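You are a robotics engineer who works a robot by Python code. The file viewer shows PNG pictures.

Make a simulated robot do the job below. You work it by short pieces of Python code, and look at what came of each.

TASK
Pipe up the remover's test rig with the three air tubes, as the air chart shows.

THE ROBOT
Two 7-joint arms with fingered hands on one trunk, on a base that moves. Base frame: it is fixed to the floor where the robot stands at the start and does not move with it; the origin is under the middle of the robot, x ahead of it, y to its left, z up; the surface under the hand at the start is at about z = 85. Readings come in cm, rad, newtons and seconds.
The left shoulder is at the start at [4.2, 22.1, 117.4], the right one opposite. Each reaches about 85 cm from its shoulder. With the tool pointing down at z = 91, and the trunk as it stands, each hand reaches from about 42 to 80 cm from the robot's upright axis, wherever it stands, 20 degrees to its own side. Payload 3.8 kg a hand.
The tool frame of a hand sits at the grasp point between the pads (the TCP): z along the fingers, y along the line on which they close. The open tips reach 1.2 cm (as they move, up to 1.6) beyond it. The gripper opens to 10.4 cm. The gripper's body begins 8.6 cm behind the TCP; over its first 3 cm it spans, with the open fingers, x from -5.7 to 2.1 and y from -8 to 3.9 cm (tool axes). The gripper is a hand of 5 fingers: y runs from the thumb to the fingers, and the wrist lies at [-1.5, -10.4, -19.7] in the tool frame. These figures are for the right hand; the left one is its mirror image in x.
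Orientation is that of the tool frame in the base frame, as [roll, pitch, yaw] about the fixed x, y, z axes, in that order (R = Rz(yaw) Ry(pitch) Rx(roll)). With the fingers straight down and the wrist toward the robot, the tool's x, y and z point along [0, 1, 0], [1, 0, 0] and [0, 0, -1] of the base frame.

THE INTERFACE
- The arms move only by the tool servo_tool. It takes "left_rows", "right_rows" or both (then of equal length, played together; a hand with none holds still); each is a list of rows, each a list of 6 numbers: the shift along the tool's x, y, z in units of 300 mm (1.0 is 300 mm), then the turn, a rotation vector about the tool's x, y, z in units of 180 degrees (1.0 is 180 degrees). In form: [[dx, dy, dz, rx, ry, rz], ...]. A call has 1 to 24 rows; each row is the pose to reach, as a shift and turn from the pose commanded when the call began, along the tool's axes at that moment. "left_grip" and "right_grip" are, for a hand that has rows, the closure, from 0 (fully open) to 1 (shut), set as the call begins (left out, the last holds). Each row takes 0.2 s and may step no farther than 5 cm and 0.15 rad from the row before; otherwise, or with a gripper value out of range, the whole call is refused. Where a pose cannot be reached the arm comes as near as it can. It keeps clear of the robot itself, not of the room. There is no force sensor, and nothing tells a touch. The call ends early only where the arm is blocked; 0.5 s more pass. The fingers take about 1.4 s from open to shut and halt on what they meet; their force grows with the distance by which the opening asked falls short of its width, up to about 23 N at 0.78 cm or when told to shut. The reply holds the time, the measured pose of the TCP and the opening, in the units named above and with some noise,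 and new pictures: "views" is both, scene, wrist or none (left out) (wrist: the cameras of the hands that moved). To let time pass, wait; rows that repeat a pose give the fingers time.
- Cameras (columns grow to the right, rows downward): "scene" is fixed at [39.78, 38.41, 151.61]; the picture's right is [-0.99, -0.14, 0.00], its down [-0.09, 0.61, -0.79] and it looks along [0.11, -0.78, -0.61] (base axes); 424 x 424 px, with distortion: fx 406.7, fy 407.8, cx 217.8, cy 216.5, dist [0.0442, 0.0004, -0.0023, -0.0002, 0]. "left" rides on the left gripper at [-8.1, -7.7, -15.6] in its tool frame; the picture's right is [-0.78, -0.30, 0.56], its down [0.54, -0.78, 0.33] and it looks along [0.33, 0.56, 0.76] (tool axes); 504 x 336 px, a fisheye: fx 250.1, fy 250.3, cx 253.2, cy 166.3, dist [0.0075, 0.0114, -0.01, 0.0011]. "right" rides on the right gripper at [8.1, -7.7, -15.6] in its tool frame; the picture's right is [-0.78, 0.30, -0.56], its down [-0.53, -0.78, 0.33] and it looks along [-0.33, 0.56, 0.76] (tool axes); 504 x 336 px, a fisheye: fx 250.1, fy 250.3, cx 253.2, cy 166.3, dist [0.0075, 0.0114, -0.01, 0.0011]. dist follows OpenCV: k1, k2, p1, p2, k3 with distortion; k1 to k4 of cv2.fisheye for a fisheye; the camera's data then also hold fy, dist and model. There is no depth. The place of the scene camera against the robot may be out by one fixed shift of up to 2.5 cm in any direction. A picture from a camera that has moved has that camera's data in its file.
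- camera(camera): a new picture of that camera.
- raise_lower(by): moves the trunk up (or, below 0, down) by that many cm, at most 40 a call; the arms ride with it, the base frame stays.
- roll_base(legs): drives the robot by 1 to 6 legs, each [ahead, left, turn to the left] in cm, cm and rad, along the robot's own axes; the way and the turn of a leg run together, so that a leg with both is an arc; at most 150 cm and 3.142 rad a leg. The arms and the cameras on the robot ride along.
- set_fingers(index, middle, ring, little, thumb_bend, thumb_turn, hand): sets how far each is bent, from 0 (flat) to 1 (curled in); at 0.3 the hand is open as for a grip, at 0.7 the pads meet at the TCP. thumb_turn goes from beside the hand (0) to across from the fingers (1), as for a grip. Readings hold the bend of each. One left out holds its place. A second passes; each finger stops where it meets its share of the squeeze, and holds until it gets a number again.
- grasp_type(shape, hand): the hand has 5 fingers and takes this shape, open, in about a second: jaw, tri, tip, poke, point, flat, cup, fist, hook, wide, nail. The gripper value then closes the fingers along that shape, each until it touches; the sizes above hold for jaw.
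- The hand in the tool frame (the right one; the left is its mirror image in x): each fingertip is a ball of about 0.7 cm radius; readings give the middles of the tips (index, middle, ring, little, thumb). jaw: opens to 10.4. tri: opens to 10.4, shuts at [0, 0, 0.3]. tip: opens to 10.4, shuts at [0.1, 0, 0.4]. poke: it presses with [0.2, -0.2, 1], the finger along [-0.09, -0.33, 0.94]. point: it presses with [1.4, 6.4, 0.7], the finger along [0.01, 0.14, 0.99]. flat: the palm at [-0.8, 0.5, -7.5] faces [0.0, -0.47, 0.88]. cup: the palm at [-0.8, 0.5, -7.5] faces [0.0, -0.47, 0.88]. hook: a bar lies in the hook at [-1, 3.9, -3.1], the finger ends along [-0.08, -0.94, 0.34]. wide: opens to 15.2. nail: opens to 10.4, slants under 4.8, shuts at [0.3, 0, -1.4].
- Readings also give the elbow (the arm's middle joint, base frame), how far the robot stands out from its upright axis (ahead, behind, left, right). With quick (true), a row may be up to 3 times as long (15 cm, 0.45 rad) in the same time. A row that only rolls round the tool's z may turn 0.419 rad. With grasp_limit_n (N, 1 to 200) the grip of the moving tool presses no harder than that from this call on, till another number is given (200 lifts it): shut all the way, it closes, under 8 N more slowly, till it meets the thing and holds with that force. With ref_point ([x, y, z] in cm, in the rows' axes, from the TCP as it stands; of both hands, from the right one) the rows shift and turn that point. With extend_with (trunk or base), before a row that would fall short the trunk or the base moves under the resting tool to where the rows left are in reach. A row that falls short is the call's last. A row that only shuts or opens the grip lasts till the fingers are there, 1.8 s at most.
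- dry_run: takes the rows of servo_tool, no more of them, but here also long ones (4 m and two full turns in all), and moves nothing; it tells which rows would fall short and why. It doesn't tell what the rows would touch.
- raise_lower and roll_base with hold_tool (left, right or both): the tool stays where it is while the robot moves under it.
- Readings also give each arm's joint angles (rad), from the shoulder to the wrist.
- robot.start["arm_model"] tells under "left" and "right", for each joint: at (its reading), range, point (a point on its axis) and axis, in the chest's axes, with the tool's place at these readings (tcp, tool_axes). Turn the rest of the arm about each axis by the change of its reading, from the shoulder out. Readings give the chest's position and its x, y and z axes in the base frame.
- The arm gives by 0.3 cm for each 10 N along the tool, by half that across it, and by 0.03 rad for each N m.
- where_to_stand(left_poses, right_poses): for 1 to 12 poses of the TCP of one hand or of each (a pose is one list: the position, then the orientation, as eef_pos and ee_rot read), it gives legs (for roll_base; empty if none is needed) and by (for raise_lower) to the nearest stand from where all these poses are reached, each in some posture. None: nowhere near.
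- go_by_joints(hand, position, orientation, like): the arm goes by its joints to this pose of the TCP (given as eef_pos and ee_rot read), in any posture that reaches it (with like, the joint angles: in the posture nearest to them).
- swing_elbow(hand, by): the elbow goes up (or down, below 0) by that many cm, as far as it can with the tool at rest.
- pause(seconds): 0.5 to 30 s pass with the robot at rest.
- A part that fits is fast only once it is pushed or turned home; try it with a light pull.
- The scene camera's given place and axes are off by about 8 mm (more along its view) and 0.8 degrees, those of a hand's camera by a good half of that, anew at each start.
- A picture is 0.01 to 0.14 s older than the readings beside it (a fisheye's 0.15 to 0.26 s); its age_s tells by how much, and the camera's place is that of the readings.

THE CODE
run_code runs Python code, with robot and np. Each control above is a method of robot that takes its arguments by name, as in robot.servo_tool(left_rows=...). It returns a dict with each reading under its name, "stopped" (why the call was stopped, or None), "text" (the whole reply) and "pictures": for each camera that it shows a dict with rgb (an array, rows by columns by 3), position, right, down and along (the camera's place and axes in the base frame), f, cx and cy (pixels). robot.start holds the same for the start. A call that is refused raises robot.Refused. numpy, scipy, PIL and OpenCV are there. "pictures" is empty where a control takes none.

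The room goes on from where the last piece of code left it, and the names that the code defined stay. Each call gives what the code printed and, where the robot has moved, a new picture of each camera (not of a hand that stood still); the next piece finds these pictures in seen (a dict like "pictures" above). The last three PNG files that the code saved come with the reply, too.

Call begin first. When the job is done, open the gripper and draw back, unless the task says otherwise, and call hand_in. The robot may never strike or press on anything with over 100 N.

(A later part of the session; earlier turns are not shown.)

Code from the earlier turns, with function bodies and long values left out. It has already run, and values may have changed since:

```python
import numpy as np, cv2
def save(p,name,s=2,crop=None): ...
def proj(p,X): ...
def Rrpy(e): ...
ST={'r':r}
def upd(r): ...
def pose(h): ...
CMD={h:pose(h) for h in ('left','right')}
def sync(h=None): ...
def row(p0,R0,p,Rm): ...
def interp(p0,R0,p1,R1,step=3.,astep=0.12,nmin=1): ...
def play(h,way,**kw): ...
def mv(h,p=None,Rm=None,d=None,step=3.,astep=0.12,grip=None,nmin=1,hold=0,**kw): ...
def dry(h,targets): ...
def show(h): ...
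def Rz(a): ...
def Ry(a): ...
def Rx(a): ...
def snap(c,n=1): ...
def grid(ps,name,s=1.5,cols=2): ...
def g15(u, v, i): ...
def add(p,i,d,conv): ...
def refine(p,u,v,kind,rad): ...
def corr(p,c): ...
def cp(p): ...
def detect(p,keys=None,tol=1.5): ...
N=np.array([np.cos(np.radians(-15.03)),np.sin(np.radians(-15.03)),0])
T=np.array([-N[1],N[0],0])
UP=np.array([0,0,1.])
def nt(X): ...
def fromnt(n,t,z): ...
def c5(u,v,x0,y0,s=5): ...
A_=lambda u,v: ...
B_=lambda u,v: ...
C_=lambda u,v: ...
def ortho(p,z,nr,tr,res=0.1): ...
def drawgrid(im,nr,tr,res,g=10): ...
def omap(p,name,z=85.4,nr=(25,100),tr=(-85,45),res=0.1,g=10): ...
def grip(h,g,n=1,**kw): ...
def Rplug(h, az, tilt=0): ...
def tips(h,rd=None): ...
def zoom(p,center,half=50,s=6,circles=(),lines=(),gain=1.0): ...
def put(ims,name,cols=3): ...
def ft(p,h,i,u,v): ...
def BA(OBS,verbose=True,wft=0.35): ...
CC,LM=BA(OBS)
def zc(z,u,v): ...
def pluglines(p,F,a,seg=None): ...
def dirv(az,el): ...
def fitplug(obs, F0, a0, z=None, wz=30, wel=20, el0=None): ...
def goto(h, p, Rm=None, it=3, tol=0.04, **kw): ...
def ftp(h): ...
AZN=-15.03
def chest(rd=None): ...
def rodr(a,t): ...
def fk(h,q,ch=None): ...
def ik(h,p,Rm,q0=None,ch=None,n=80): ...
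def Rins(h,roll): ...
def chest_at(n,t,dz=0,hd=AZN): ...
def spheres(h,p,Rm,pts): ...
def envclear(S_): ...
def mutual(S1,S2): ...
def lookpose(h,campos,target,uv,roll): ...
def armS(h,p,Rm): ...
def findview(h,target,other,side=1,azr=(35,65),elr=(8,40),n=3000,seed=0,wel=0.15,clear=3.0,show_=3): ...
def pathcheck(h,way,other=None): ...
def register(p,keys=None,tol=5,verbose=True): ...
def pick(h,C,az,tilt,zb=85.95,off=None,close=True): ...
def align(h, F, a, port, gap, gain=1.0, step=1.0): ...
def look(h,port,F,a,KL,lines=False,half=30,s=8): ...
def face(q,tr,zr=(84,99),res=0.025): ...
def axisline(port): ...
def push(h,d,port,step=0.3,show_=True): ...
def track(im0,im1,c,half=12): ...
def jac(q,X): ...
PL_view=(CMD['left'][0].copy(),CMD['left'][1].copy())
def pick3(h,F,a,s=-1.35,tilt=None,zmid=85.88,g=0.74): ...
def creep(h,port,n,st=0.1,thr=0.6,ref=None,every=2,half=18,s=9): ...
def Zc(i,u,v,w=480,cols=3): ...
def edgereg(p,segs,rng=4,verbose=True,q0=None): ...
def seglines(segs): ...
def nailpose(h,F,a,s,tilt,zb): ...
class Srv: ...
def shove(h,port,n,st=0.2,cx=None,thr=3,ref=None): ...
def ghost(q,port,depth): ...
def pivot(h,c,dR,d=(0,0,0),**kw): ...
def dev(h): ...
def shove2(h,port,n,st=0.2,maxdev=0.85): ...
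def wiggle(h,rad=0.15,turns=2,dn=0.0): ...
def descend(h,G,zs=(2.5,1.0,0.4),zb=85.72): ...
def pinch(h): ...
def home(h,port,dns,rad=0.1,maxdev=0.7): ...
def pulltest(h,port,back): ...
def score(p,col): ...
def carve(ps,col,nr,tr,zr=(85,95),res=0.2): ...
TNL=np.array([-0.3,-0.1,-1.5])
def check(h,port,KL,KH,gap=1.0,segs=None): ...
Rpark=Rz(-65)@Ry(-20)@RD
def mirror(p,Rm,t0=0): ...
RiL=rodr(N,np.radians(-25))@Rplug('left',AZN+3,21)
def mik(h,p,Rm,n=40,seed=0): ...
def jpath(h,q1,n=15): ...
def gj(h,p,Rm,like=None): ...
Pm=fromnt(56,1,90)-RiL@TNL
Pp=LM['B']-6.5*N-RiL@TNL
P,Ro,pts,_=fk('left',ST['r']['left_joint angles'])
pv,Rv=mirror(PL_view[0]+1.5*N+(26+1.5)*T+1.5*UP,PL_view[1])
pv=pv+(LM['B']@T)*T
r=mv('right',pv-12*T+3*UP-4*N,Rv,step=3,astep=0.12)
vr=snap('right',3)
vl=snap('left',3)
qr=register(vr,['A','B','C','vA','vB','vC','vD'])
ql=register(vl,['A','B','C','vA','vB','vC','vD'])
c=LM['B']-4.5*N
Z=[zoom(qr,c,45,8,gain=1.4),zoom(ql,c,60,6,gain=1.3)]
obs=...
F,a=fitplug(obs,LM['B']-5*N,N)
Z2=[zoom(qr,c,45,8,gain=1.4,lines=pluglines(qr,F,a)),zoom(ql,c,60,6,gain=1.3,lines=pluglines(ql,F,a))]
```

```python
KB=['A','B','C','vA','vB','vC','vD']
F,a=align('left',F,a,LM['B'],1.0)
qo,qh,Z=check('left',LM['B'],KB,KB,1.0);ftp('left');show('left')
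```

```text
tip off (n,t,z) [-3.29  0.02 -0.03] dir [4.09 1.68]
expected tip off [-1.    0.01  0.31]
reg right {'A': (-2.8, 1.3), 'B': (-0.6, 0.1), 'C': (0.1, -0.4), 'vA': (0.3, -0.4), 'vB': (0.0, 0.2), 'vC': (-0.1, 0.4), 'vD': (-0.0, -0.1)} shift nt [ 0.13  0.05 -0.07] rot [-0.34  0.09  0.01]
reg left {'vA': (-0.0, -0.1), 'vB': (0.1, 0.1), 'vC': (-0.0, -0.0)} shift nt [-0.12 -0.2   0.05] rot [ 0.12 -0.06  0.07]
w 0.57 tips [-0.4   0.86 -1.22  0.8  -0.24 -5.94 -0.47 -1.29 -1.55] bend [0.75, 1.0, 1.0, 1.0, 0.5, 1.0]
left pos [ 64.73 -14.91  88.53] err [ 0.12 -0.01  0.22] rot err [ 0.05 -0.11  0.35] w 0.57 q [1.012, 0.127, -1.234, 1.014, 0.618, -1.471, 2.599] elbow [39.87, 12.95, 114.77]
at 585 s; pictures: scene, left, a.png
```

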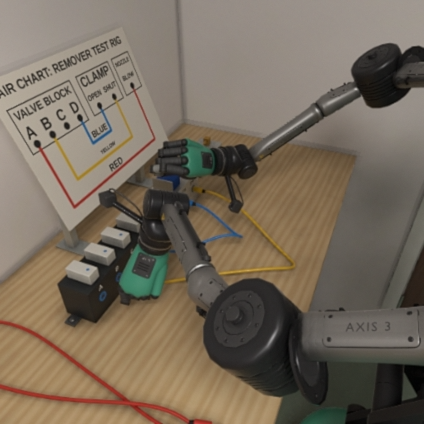

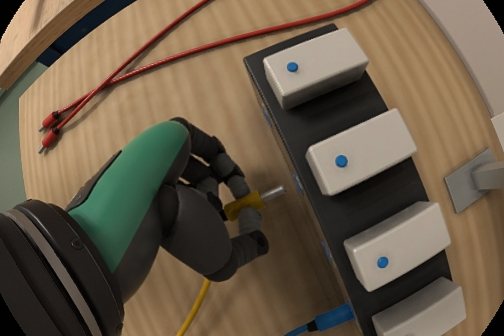

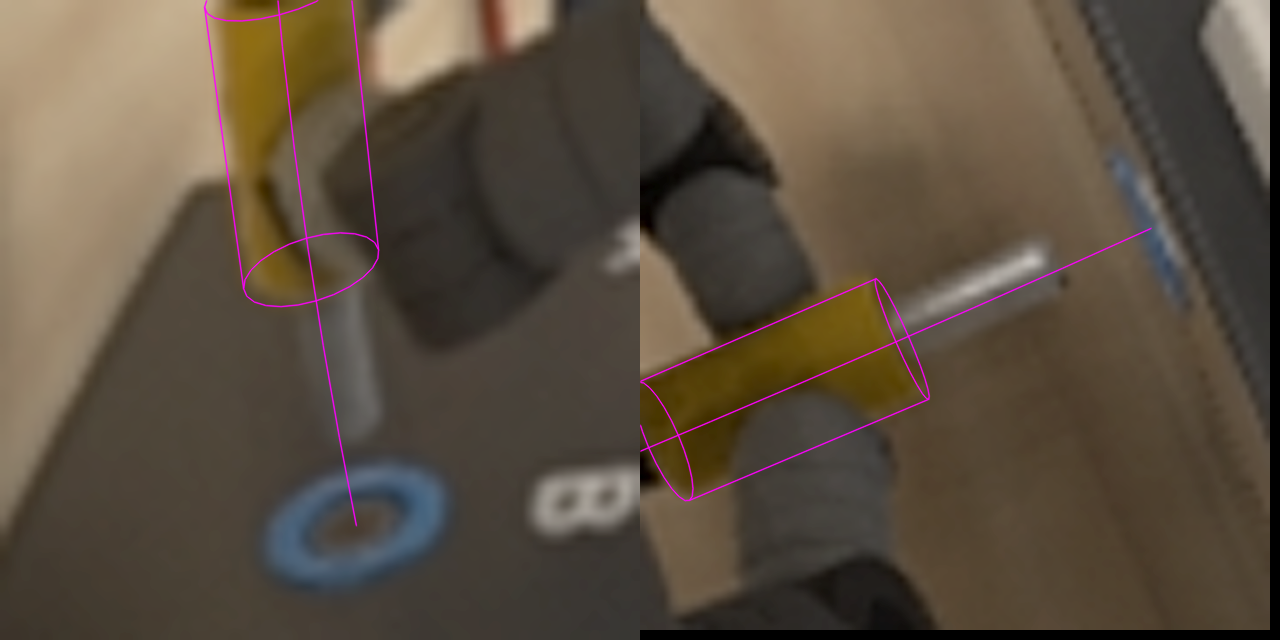

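```python
mv('left',d=-0.15*UP-0.07*T+0.6*N,step=0.4,hold=2)
qo,qh,Z=check('left',LM['B'],['B','C','vA','vB','vC','vD'],KB,0.4);ftp('left');dev('left')
```

```text
reg right {'B': (-1.0, 0.1), 'C': (0.1, -0.3), 'vA': (0.1, -0.2), 'vB': (0.0, 0.2), 'vC': (-0.1, 0.5), 'vD': (0.0, -0.1)} shift nt [ 0.15 -0.   -0.05] rot [-0.29  0.04  0.17]
few marks 0
w 0.58 tips [-0.4   0.86 -1.22  0.8  -0.24 -5.94 -0.25 -1.22 -1.52] bend [0.75, 1.0, 1.0, 1.0, 0.5, 1.0]
dev pos [ 0.    0.07 -0.01] rot(n,t,z) deg [ 0.08 -0.09  0.35]
at 587 s; pictures: scene, left, a.png
```

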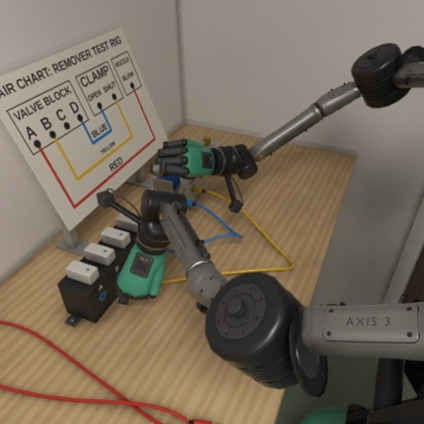

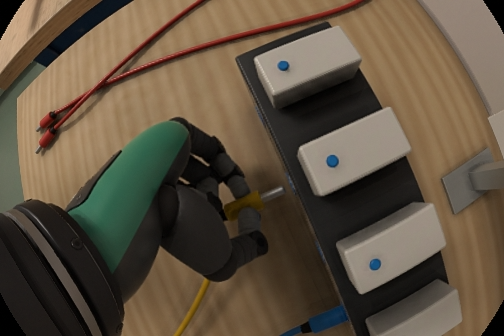

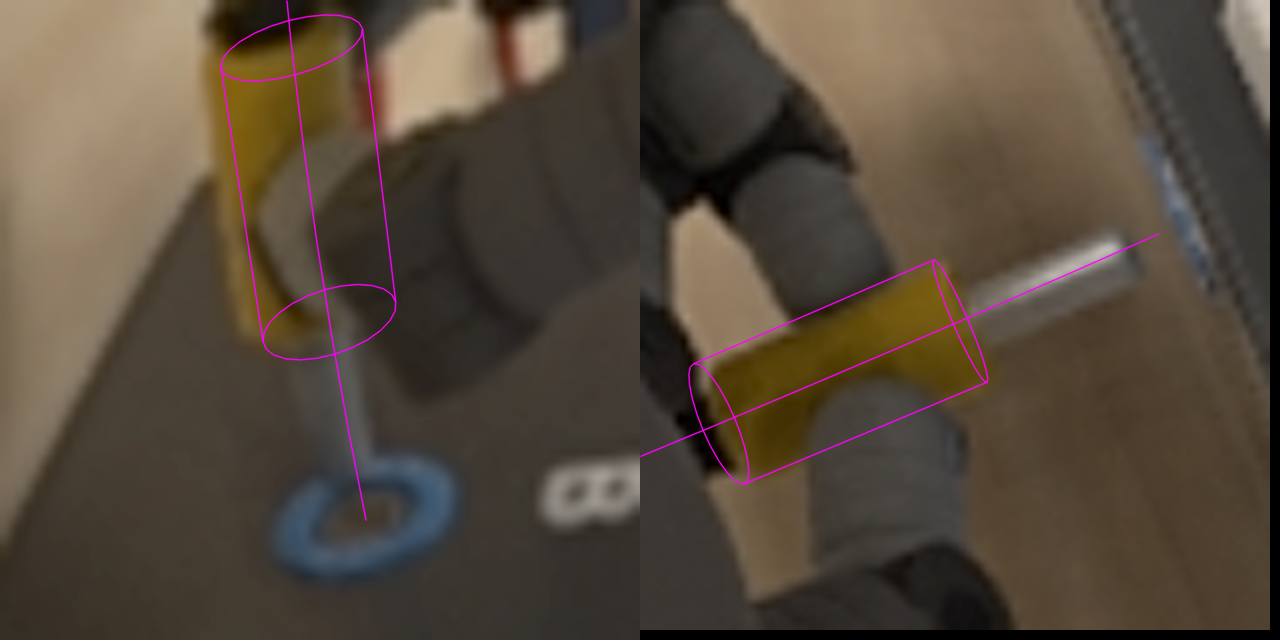

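```python
def check2(h,port,KL,KH,gap=1.0,tol=8):
    o='left' if h=='right' else 'right'
    vo=snap(o,3);vh=snap(h,3);qo=register(vo,KL,tol);qh=register(vh,KH,tol)
    ax=[np.array([port-N*s for s in np.linspace(0,7,8)])]
    sg=[(-2.75,0,0.68),(0,1.8,0.3)]
    Z=[zoom(q,port-1.8*N,hf,s_,lines=ax+[l for i,l in enumerate(pluglines(q,port-(1.8+gap)*N,N,sg)) if i in (0,1,4,5)],gain=g_) for q,hf,s_,g_ in ((qo,32,11,1.5),(qh,44,8,1.3))];put(Z,'a.png');return qo,qh,Z
qo,qh,Z=check2('left',LM['B'],['C','vA','vB','vC','vD'],['vA','vB','vC'],0.4);dev('left')
```

```text
reg right {'C': (0.0, -0.2), 'vA': (0.1, -0.1), 'vB': (-0.1, 0.2), 'vC': (-0.1, 0.5), 'vD': (0.0, -0.1)} shift nt [ 0.17 -0.01 -0.04] rot [-0.31  0.    0.28]
reg left {'vA': (-0.0, -0.1), 'vB': (0.0, 0.1), 'vC': (-0.0, -0.0)} shift nt [-0.29 -0.11  0.07] rot [ 0.09 -0.06  0.12]
dev pos [ 0.    0.07 -0.01] rot(n,t,z) deg [ 0.08 -0.09  0.35]
at 587 s; pictures: a.png
```

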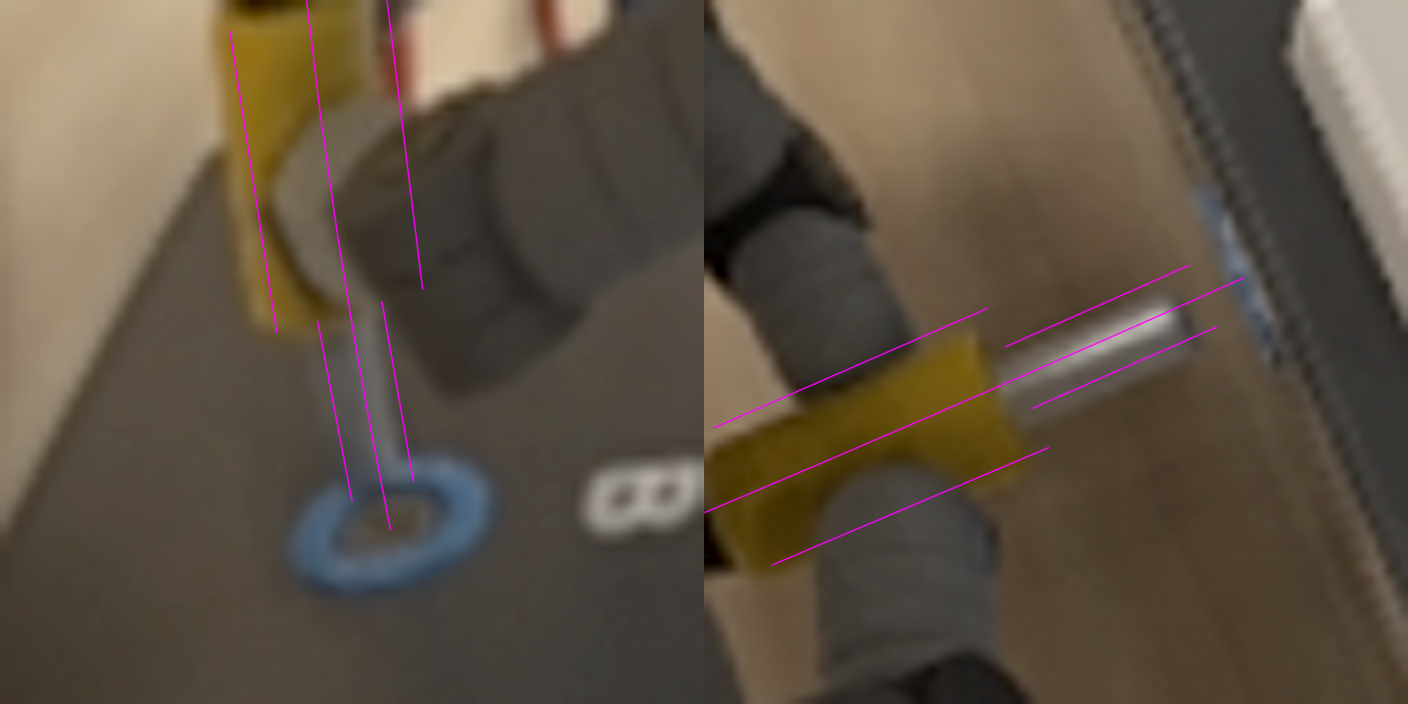

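```python
mv('left',d=0.09*UP+0.11*T+0.25*N,step=0.4,hold=3)
qo,qh,Z=check2('left',LM['B'],['C','vA','vB','vC','vD'],['vA','vB','vC'],0.3);dev('left');ftp('left')
```

```text
reg right {'C': (-0.0, -0.1), 'vA': (0.1, -0.2), 'vB': (-0.1, 0.4), 'vC': (-0.1, 0.5), 'vD': (0.0, -0.1)} shift nt [ 0.15  0.01 -0.04] rot [-0.38  0.01  0.23]
reg left {'vA': (-0.0, -0.0), 'vB': (0.1, 0.1), 'vC': (-0.1, -0.0)} shift nt [-0.18 -0.17  0.02] rot [ 0.08 -0.06  0.03]
dev pos [ 0.05 -0.06  0.04] rot(n,t,z) deg [ 0.08 -0.09  0.35]
w 0.58 tips [-0.4   0.86 -1.22  0.8  -0.24 -5.94 -0.25 -1.22 -1.52] bend [0.75, 1.0, 1.0, 1.0, 0.5, 1.0]
at 587 s; pictures: scene, a.png
```

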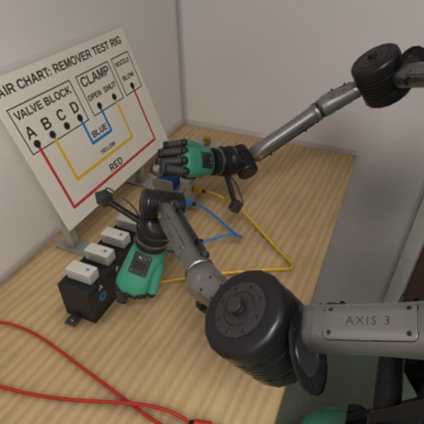

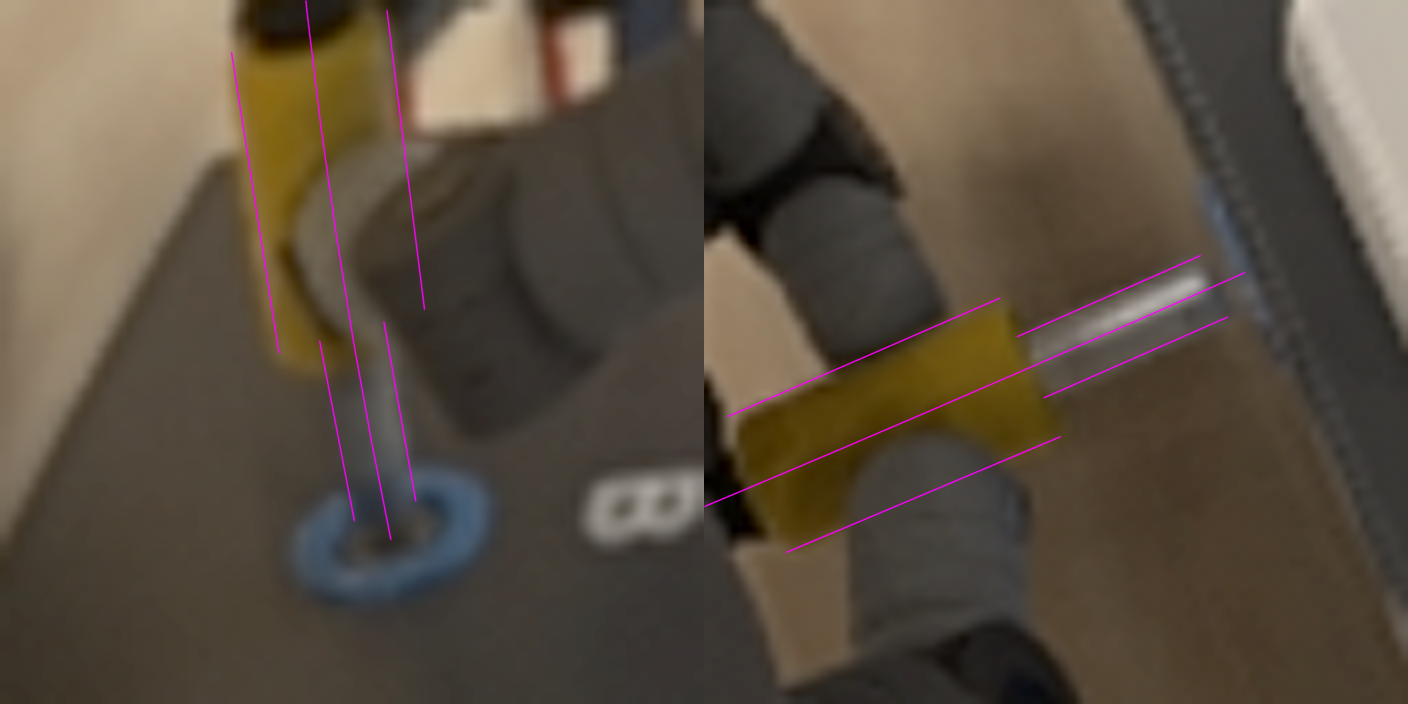

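```python
shove2('left',LM['B'],4,maxdev=0.3)
```

```text
0.20 err [-0.02 -0.06 -0.05] w 0.58 [-0.4   0.86 -1.22 -0.25 -1.22 -1.52]
0.40 err [-0.13 -0.01 -0.06] w 0.58 [-0.4   0.86 -1.22 -0.25 -1.22 -1.52]
0.60 err [-0.04 -0.12 -0.  ] w 0.56 [-0.4   0.86 -1.22 -0.25 -1.22 -1.52]
0.80 err [-0.01 -0.04 -0.17] w 0.56 [-0.4   0.86 -1.22 -0.11 -1.32 -1.45]
at 590 s; pictures: scene, left, a.png
```

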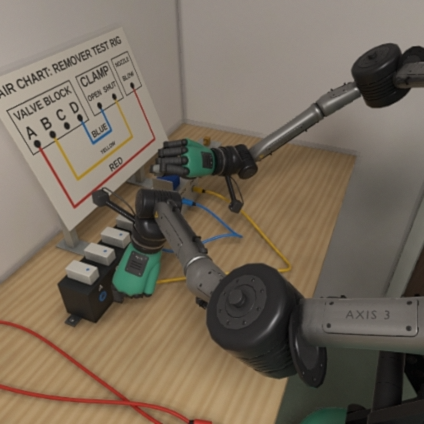

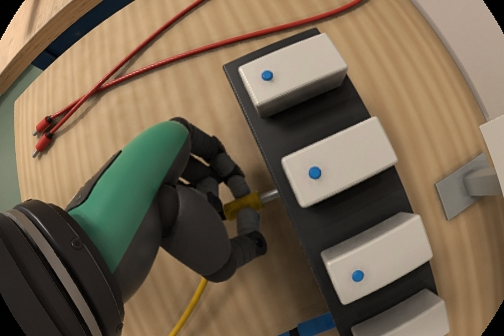

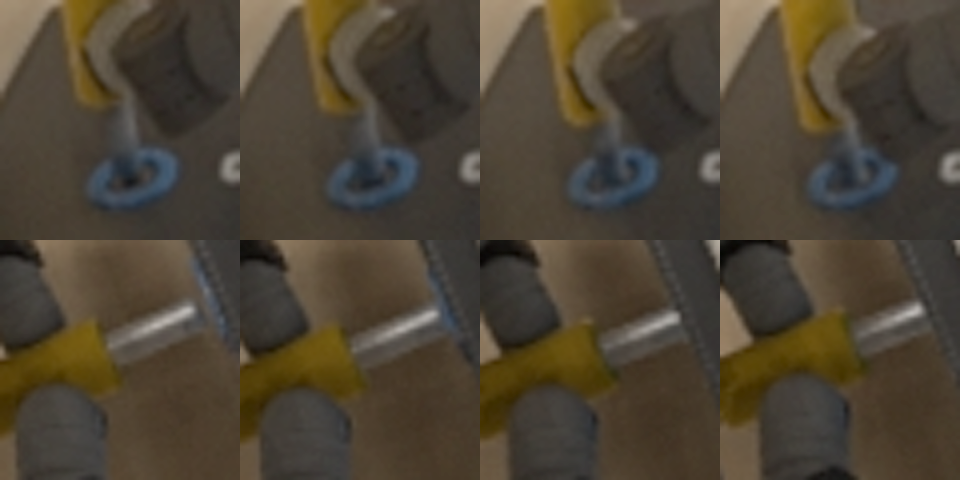

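```python
home('left',LM['B'],[0.35,0.35,0.35,0.3],rad=0.15,maxdev=0.45)
```

```text
0.35 err [-0.27  0.09 -0.08] w 0.57 [-0.29  0.91 -1.24 -0.11 -1.32 -1.45]
0.35 err [-0.18 -0.12 -0.03] w 0.58 [-0.38  0.87 -1.3  -0.11 -1.32 -1.45]
0.35 err [-0.29 -0.01  0.08] w 0.58 [-0.38  0.87 -1.3  -0.11 -1.32 -1.45]
0.3 err [-0.37 -0.06 -0.04] w 0.56 [-0.38  0.88 -1.34 -0.15 -1.35 -1.54]
at 599 s; pictures: scene, left, a.png
```

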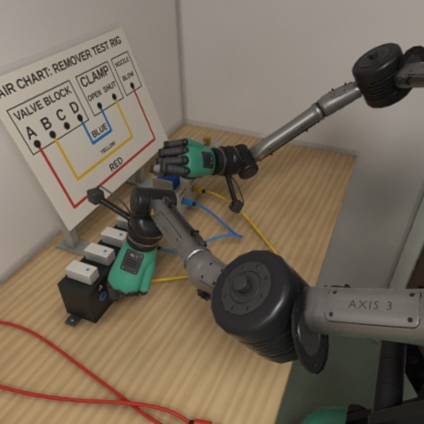

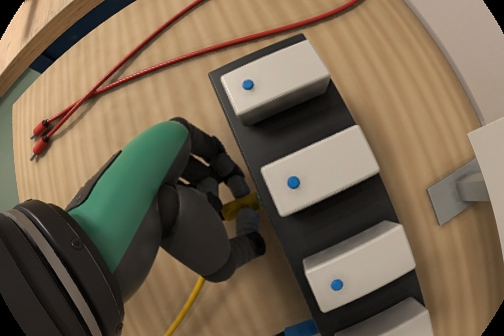

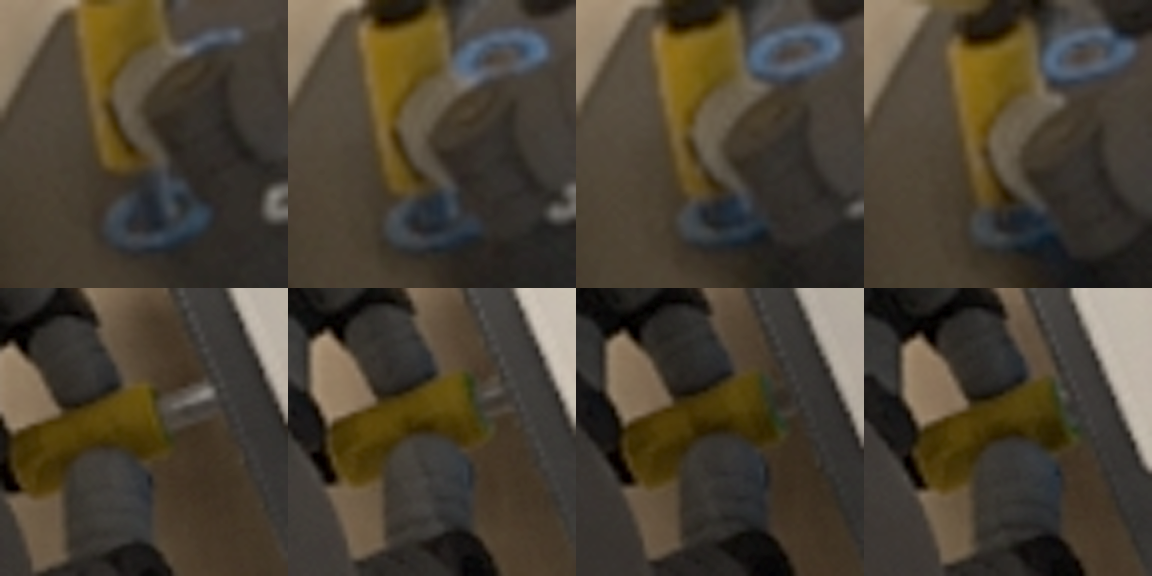

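```python
home('left',LM['B'],[0.15,0.15,0.1,0.1,0.1,0.1],rad=0.16,maxdev=0.7)
qo=register(snap('right',3),['C','vA','vB','vC','vD'],8);put([zoom(qo,LM['B']-1.8*N,32,11,lines=ghost(qo,LM['B'],1.8),gain=1.6),zoom(qo,LM['B']-1.8*N,32,11,gain=1.6)],'b.png')
```

```text
0.15 err [-0.47 -0.05  0.03] w 0.57 [-0.39  0.92 -1.33 -0.2  -1.31 -1.5 ]
0.15 err [-0.61 -0.13  0.02] w 0.58 [-0.31  0.98 -1.34 -0.2  -1.31 -1.5 ]
0.1 err [-0.53 -0.08 -0.01] w 0.55 [-0.43  0.94 -1.23 -0.2  -1.31 -1.5 ]
0.1 err [-0.54 -0.06 -0.06] w 0.54 [-0.43  0.94 -1.23 -0.2  -1.31 -1.5 ]
0.1 err [-0.51 -0.17  0.15] w 0.54 [-0.43  0.94 -1.23 -0.27 -1.31 -1.49]
0.1 err [-0.56 -0.19  0.12] w 0.59 [-0.43  0.94 -1.23 -0.27 -1.31 -1.49]
reg right {'C': (0.0, -0.2), 'vA': (3.3, 2.2), 'vB': (-0.1, -0.1), 'vC': (0.0, 0.3), 'vD': (-0.0, 0.0)} shift nt [0.1  0.13 0.09] rot [-0.41  0.03  0.31]
at 611 s; pictures: scene, left, a.png, b.png
```

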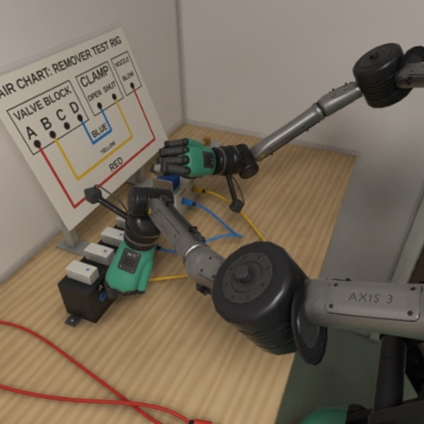

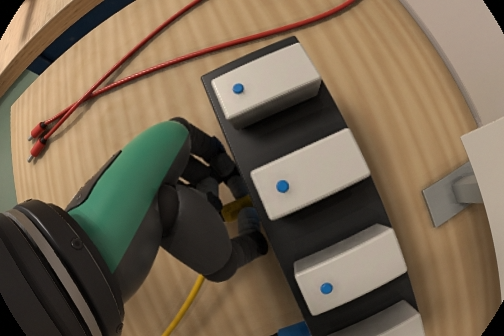

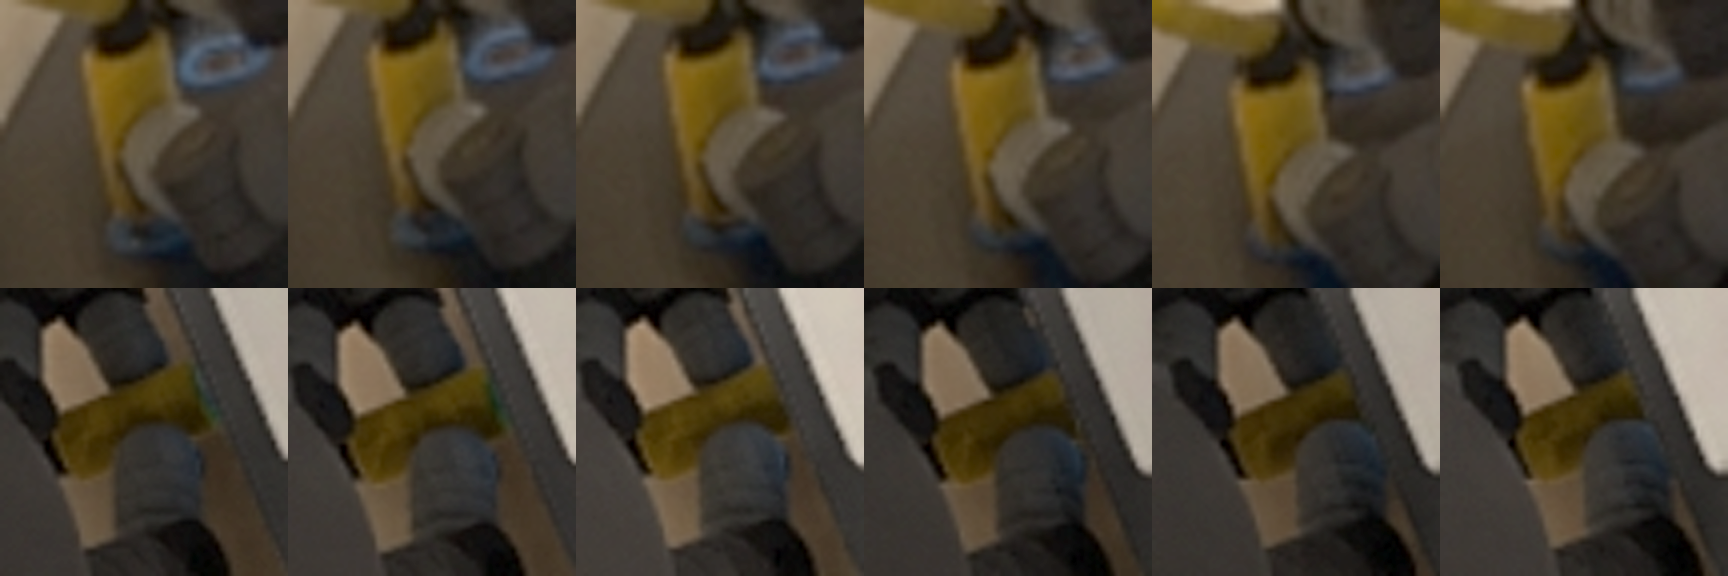

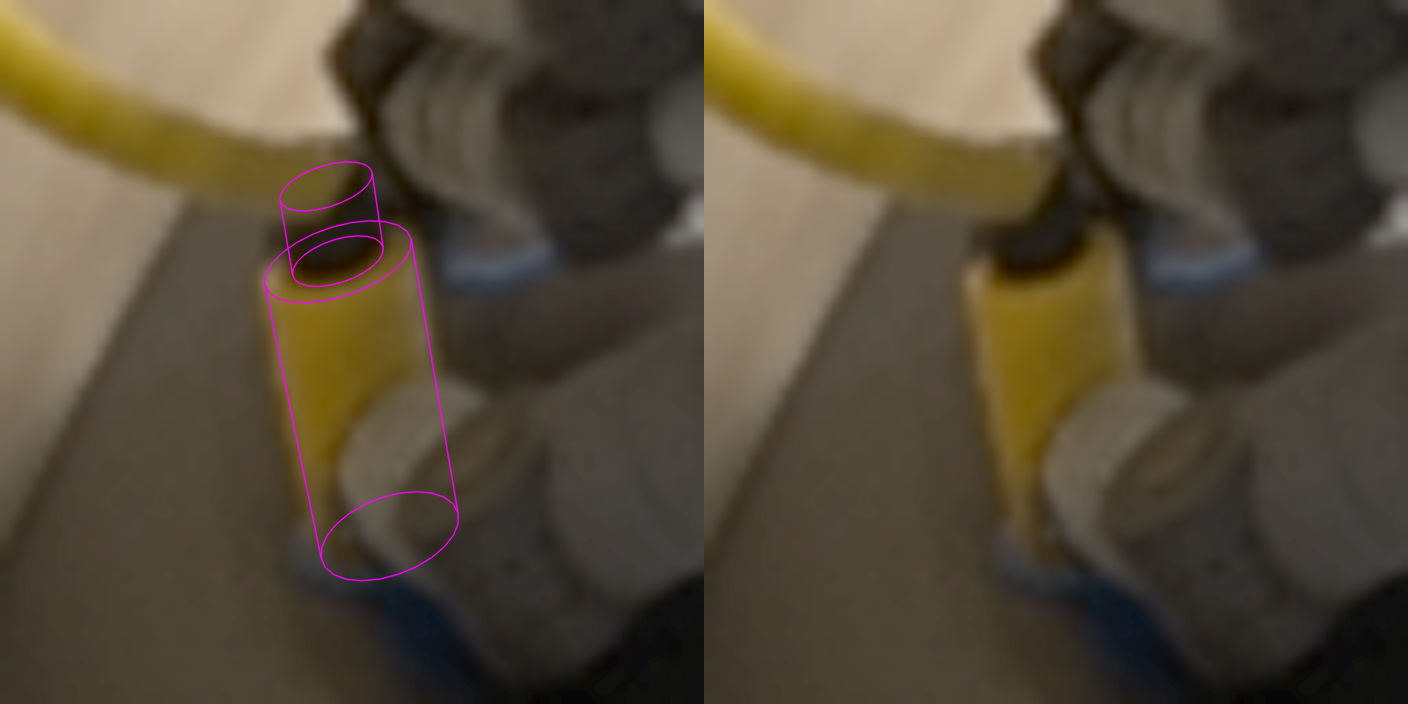

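```python
home('left',LM['B'],[0.12],rad=0.16,maxdev=0.7)
pulltest('left',LM['B'],0.68)
qo=register(snap('right',3),['C','vB','vC','vD'],8);put([zoom(qo,LM['B']-1.8*N,32,11,lines=ghost(qo,LM['B'],1.8),gain=1.6),zoom(qo,LM['B']-1.8*N,32,11,gain=1.6)],'b.png')
```

```text
0.12 err [-0.67 -0.19  0.13] w 0.58 [-0.43  0.94 -1.23 -0.27 -1.31 -1.49]
dev pos [-0.09 -0.15  0.15] rot(n,t,z) deg [0.01 0.01 0.16]
dev pos [0.06 0.01 0.14] rot(n,t,z) deg [0.01 0.01 0.16]
w 0.55 tips [-0.43  0.94 -1.23  0.8  -0.24 -5.94 -0.37 -1.33 -1.51] bend [0.75, 1.0, 1.0, 1.0, 0.5, 1.0]
dev pos [-0.33 -0.05  0.07] rot(n,t,z) deg [-0.18  0.16  0.28]
reg right {'C': (0.1, -0.8), 'vB': (-0.1, -0.0), 'vC': (-0.1, 0.1), 'vD': (0.0, 0.1)} shift nt [ 0.23 -0.03  0.15] rot [-0.16 -0.02  0.34]
at 620 s; pictures: scene, left, a.png, b.png
```

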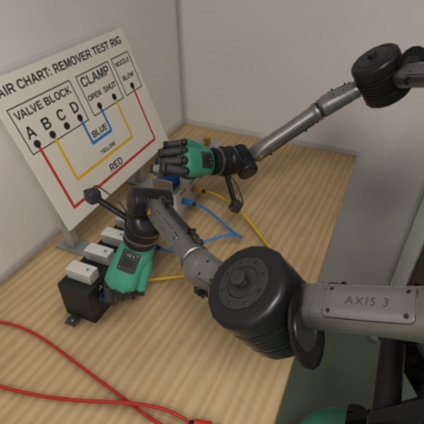

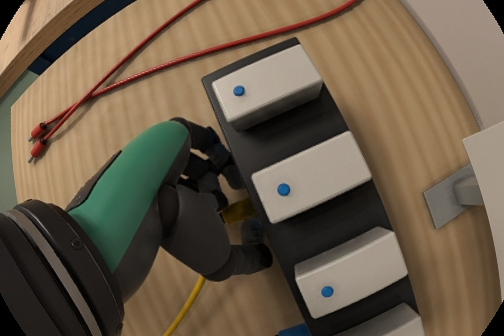

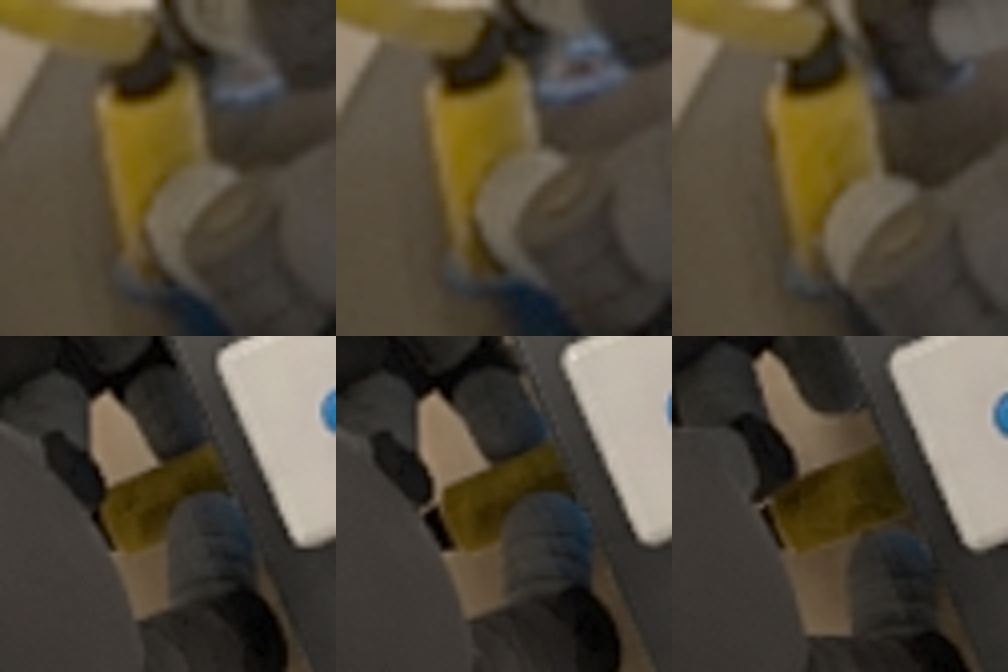

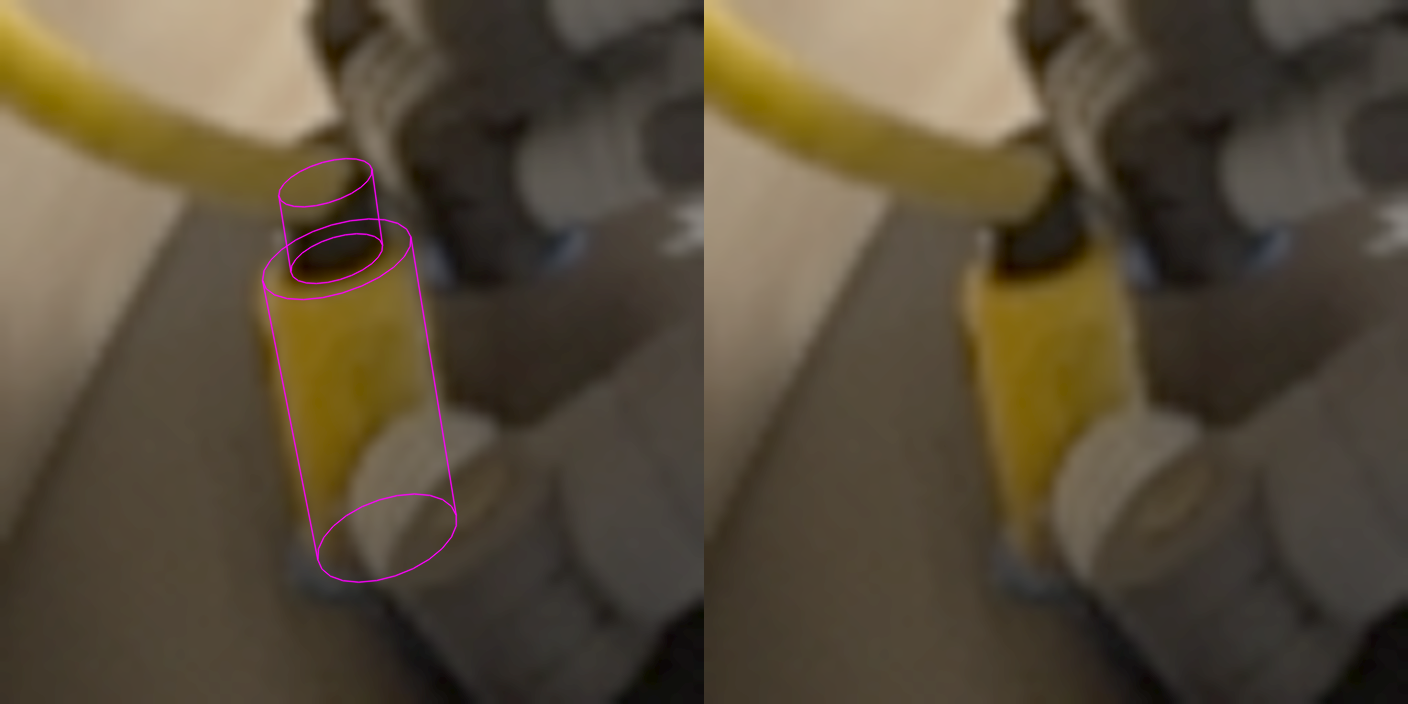

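```python
grip('left',1.0,5,grasp_limit_n=8);grip('left',1.0,3,grasp_limit_n=200);ftp('left');dev('left')
ims=[];base_=snap('right',3);c0=proj(qo,LM['B']-2.9*N)
def pic_():
    p=snap('right',3);print('  sleeve rear px shift',track(base_['rgb'],p['rgb'],c0+np.array([-2,3]),6));ims.append(zoom(p,LM['B']-1.8*N,26,8,gain=1.7)[0])
pic_()
for d_ in (0.25,0.2,0.15):
    mv('left',d=-d_*N,hold=1);wiggle('left',0.08,1);dev('left');ftp('left');pic_()
mv('left',d=0.6*N,step=0.3,hold=1);wiggle('left',0.12,1,0.4);dev('left');pic_()
put(ims,'a.png',5)
```

```text
w 0.56 tips [-0.41  0.8  -1.32  0.86 -0.2  -5.82 -0.29 -1.44 -1.53] bend [0.75, 1.0, 1.0, 1.0, 0.5, 1.0]
dev pos [-0.   -0.07  0.07] rot(n,t,z) deg [0.01 0.01 0.16]
  sleeve rear px shift [-0.03  0.01]
dev pos [0.08 0.06 0.15] rot(n,t,z) deg [0.01 0.01 0.16]
w 0.47 tips [-0.41  0.8  -1.32  0.8  -0.14 -5.95 -0.29 -1.44 -1.53] bend [0.75, 1.0, 1.0, 1.0, 0.5, 1.0]
  sleeve rear px shift [ 0.13 -0.85]
dev pos [0.26 0.07 0.16] rot(n,t,z) deg [0.01 0.01 0.16]
w 0.47 tips [-0.41  0.8  -1.32  0.8  -0.14 -5.95 -0.29 -1.44 -1.53] bend [0.75, 1.0, 1.0, 1.0, 0.5, 1.0]
  sleeve rear px shift [ 0.03 -1.37]
dev pos [0.38 0.09 0.08] rot(n,t,z) deg [0.01 0.01 0.16]
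w 0.46 tips [-0.41  0.8  -1.32  0.8  -0.14 -5.95 -0.29 -1.44 -1.53] bend [0.75, 1.0, 1.0, 1.0, 0.5, 1.0]
  sleeve rear px shift [-0.2  -2.11]
dev pos [-0.41  0.   -0.  ] rot(n,t,z) deg [-0.02 -0.17  0.31]
  sleeve rear px shift [-1.67  0.64]
at 634 s; pictures: scene, left
```

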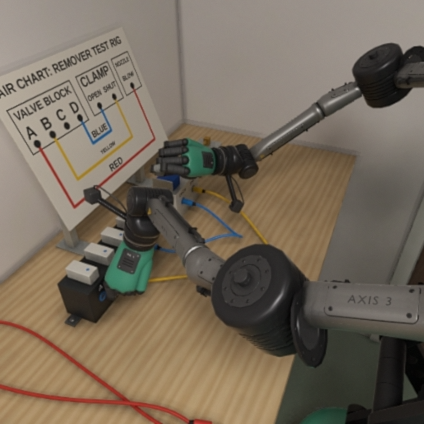

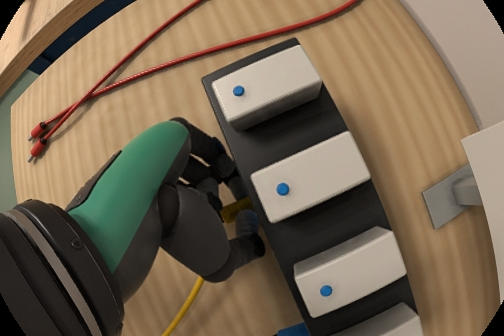

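```python
put(ims,'p.png',5)
wiggle('left',0.14,1,0.15);dev('left');mv('left',d=-0.45*N,step=0.3,hold=1);dev('left');grip('left',0.76,2)
mv('left',d=-1.5*N+5*(rodr(N,np.radians(-25))@UP),step=1,hold=1)
qo=register(snap('right',3),['A','C','vA','vB','vC','vD'],8);ql=register(snap('left',3),['vA','vB','vC'],8)
put([zoom(qo,LM['B']-1.8*N,32,11,lines=ghost(qo,LM['B'],1.8),gain=1.6),zoom(ql,LM['B']-1.8*N,32,11,lines=ghost(ql,LM['B'],1.8),gain=1.6)],'b.png')
```

```text
dev pos [-0.31 -0.11  0.12] rot(n,t,z) deg [-0.04 -0.05  0.37]
dev pos [ 0.1  -0.08  0.13] rot(n,t,z) deg [-0.04 -0.05  0.37]
reg right {'A': (-0.4, 0.1), 'C': (0.3, -1.1), 'vA': (-1.1, 3.9), 'vB': (0.3, -0.1), 'vC': (0.0, 0.0), 'vD': (-0.1, 0.1)} shift nt [0.15 0.09 0.14] rot [-0.01 -0.11 -0.06]
reg left {'vA': (0.0, -0.0), 'vB': (-0.0, 0.1), 'vC': (-0.0, -0.0)} shift nt [-0.   -0.35 -0.12] rot [-0.    0.01  0.05]
at 641 s; pictures: scene, left, b.png
```

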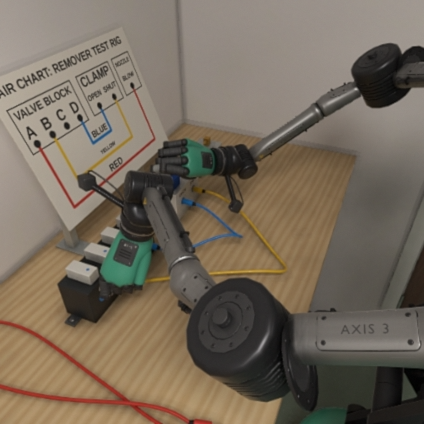

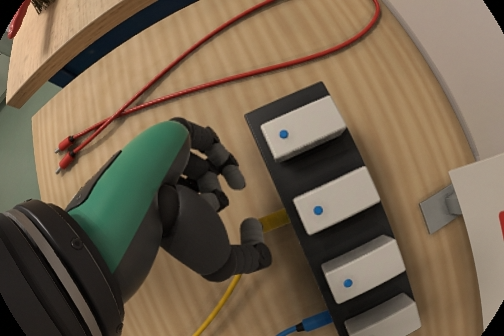

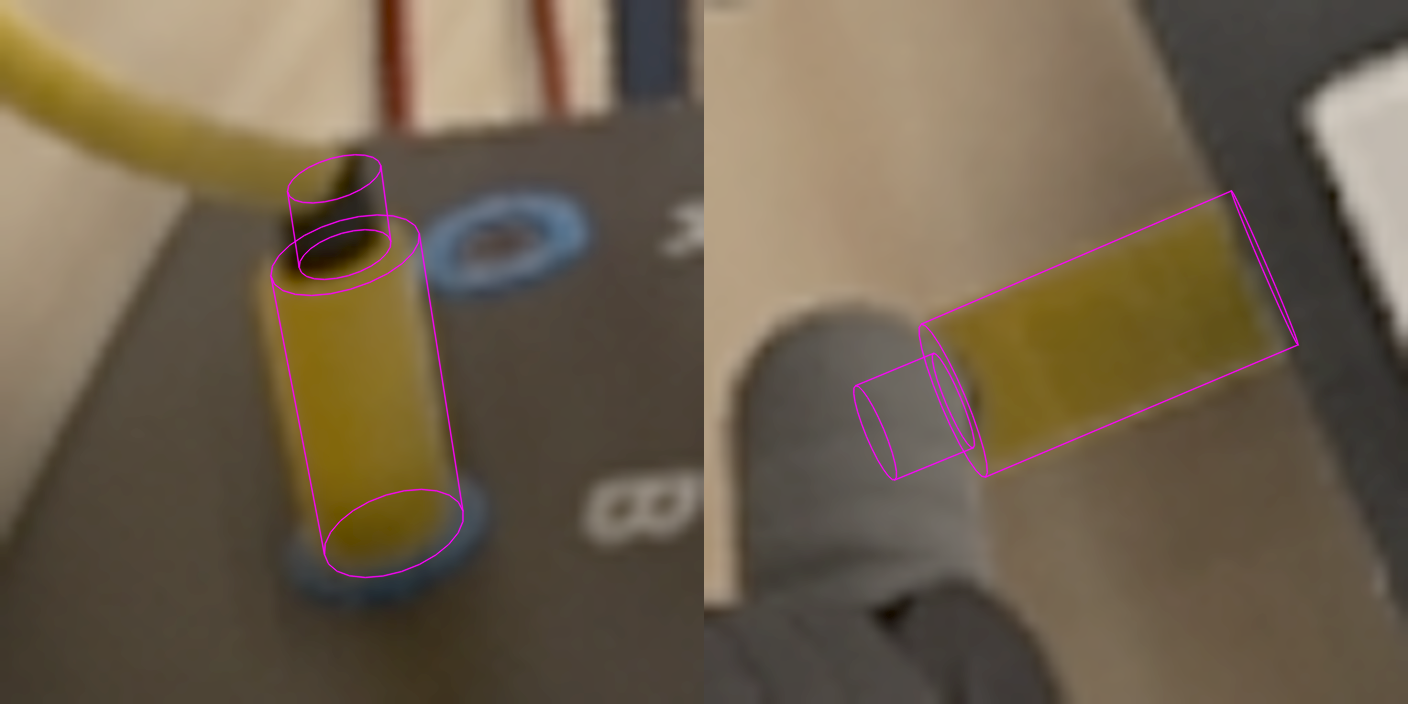

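```python
RparkR=mirror(np.zeros(3),Rpark)[1]
pathcheck('right',[(pv-12*T+3*UP-4*N,Rv),(fromnt(58,-40,108),Rplug('right',AZN+10,25))])
mv('right',pv-12*T+3*UP-4*N,Rv,step=3);mv('right',fromnt(58,-40,108),Rplug('right',AZN+10,25),step=3);show('right')
Rl1=Rplug('left',-75,10)
pathcheck('left',[(fromnt(60,12,99),CMD['left'][1]),(fromnt(56,22,101),Rl1)])
for az in (-150,-170,-195):
  for tilt in (0,20):
    G,Rg=nailpose('left',fromnt(39,21,86),dirv(np.radians(az),0),-1.6,tilt,85.75);print(az,tilt);mik('left',G,Rg,15)
```

```text
path: ikerr 0.00 margin 0.25 env 5.0 mutual 12.0
right pos [ 45.75 -53.63 108.31] err [0.11 0.04 0.31] rot err [ 0.34 -0.01 -0.08] w 2.56 q [1.332, 1.321, -1.408, 2.014, 0.716, -1.529, 2.269] elbow [6.07, -53.0, 127.56]
path: ikerr 0.00 margin 0.18 env 0.5 mutual 28.4
-150 0
  mg 0.42 [-0.42  0.37  0.11  2.1  -2.33  1.16  2.38] elbow [  1.19  32.87 103.97]
  mg 0.42 [ 0.33  1.36 -1.1   2.1   0.82 -0.41  0.16] elbow [ 14.24  50.01 121.85]
  mg 0.27 [ 1.01  1.37 -1.83  2.1  -2.48  0.32 -2.73] elbow [ 16.99  50.08 124.43]
  mg 0.13 [-0.35  1.04 -0.26  2.1  -2.2   0.69  2.87] elbow [  7.22  46.8  114.25]
-150 20
  mg 0.64 [-0.27  0.46  0.1   1.88  1.15 -1.32 -0.69] elbow [  5.51  35.41 104.03]
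  mg 0.62 [ 1.08  1.32 -1.86  1.88 -1.04  0.37  2.38] elbow [ 18.5   49.61 124.13]
  mg 0.55 [-0.27  0.48  0.09  1.88 -1.98  1.31  2.46] elbow [  5.52  35.88 104.28]
  mg 0.52 [ 0.64  1.33 -1.37  1.88 -1.21  0.46  2.48] elbow [ 16.48  49.65 122.07]
  mg 0.03 [ 1.57 -0.37  2.44  1.88 -1.02 -1.47 -2.42] elbow [ 37.91  13.06 126.82]
-170 0
  mg 0.53 [ 0.92  1.33 -1.66  1.99 -1.6   0.4   2.45] elbow [ 17.88  49.63 123.38]
  mg 0.53 [ 0.02  1.2  -0.64  1.99 -1.76  0.66  2.39] elbow [ 12.68  48.55 117.41]
  mg 0.53 [-0.3   0.64 -0.05  1.99 -2.04  1.16  2.18] elbow [  5.73  39.45 106.53]
  mg 0.53 [-0.05  1.15 -0.55  1.99  1.36 -0.71 -0.76] elbow [ 11.9   48.13 116.41]
-170 20
  mg 0.78 [ 0.12  1.02 -0.58  1.73  1.67 -1.05 -0.87] elbow [ 14.46  46.   113.35]
  mg 0.78 [ 0.96  1.21 -1.64  1.73 -1.02  0.7   2.12] elbow [ 20.65  48.28 121.85]
  mg 0.73 [-0.02  0.83 -0.3   1.73 -1.65  1.23  2.28] elbow [ 12.18  42.93 109.23]
  mg 0.08 [ 1.62 -0.32  2.48  1.73  1.8   1.4   0.61] elbow [ 38.45  14.55 128.15]
  mg 0.03 [ 1.56 -0.38  2.4   1.73 -1.27 -1.47 -2.51] elbow [ 37.89  13.01 126.76]
-195 0
  mg 0.67 [ 0.7   1.21 -1.32  1.84 -1.35  0.77  1.86] elbow [ 19.1   48.26 120.07]
  mg 0.67 [ 0.11  1.01 -0.57  1.84  1.52 -1.06 -1.25] elbow [ 14.27  45.9  113.16]
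  mg 0.67 [ 0.    0.89 -0.39  1.84 -1.73  1.19  1.87] elbow [ 12.61  43.97 110.4 ]
  mg 0.00 [ 1.72 -0.37  2.57  1.84  1.8   1.27  0.05] elbow [ 37.95  12.77 130.84]
-195 20
  mg 0.85 [ 0.73  1.02 -1.25  1.57 -1.23  1.16  1.94] elbow [ 22.51  45.36 116.93]
  mg 0.68 [ 0.43  0.91 -0.82  1.57  1.7  -1.33 -1.16] elbow [ 19.8   43.81 112.6 ]
  mg 0.66 [ 0.41  0.9  -0.79  1.57 -1.46  1.35  1.98] elbow [ 19.59  43.63 112.26]
  mg 0.03 [ 1.59 -0.38  2.44  1.57  1.54  1.42  0.51] elbow [ 37.92  12.91 127.46]
  mg 0.00 [ 1.57 -0.4   2.41  1.57 -1.57 -1.45 -2.63] elbow [ 37.68  12.34 126.91]
at 647 s; pictures: scene, right
```

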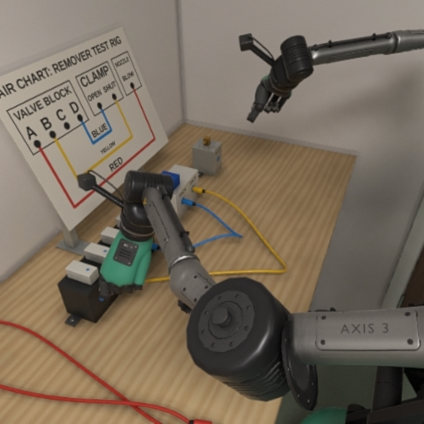

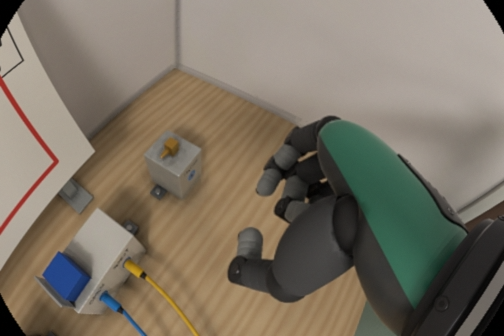

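```python
mv('left',fromnt(60,12,99),step=2);mv('left',fromnt(56,22,101),Rl1,step=3);show('left')
vl=snap('left',3);save(vl,'l.png',2.5);omap(cp(vl),'om.png',z=85.6,nr=(28,100),tr=(-45,45),res=0.08)
for h,q0 in (('left',[0.8,0,-1.4,1.1,0.27,-1.8,2.8]),('right',[0.9,0.5,-1.3,1.5,0.4,-1.6,2.6])):
  for n_,t_ in ((42,-10),(42,-20),(42,-28),(50,-42),(42,-38)):
    o=[]
    for az in (-75,-60,-45,-30,-15,0):
        G,Rg=nailpose(h,fromnt(n_,t_,86),dirv(np.radians(az),0),-1.6,25,85.75);q,e,mg,pts=ik(h,G,Rg,q0);o.append('%5.2f'%(mg if e<0.1 else -1))
    print(h,n_,t_,*o)
```

```text
left pos [ 59.89   6.94 100.93] err [ 0.1   0.21 -0.07] rot err [ 0.15 -0.23  0.01] w 2.57 q [1.056, 1.105, -1.281, 2.112, 0.616, -1.358, 1.653] elbow [35.33, 39.28, 122.48]
left 42 -10  0.56  0.37  0.20  0.06 -1.00 -1.00
left 42 -20  0.26  0.11 -1.00 -1.00 -1.00 -1.00
left 42 -28 -1.00 -1.00 -1.00 -1.00 -1.00 -1.00
left 50 -42 -1.00 -1.00 -1.00 -1.00 -1.00 -1.00
left 42 -38 -1.00 -1.00 -1.00 -1.00 -1.00 -1.00
right 42 -10 -1.00 -1.00  0.04  0.14  0.27  0.43
right 42 -20 -1.00  0.06  0.15  0.26  0.42  0.38
right 42 -28  0.05  0.13  0.23  0.36  0.39  0.33
right 50 -42  0.21  0.32  0.35  0.43  0.62  0.58
right 42 -38  0.14  0.22  0.36  0.46  0.40  0.30
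at 652 s; pictures: scene, left, l.png, om.png
```

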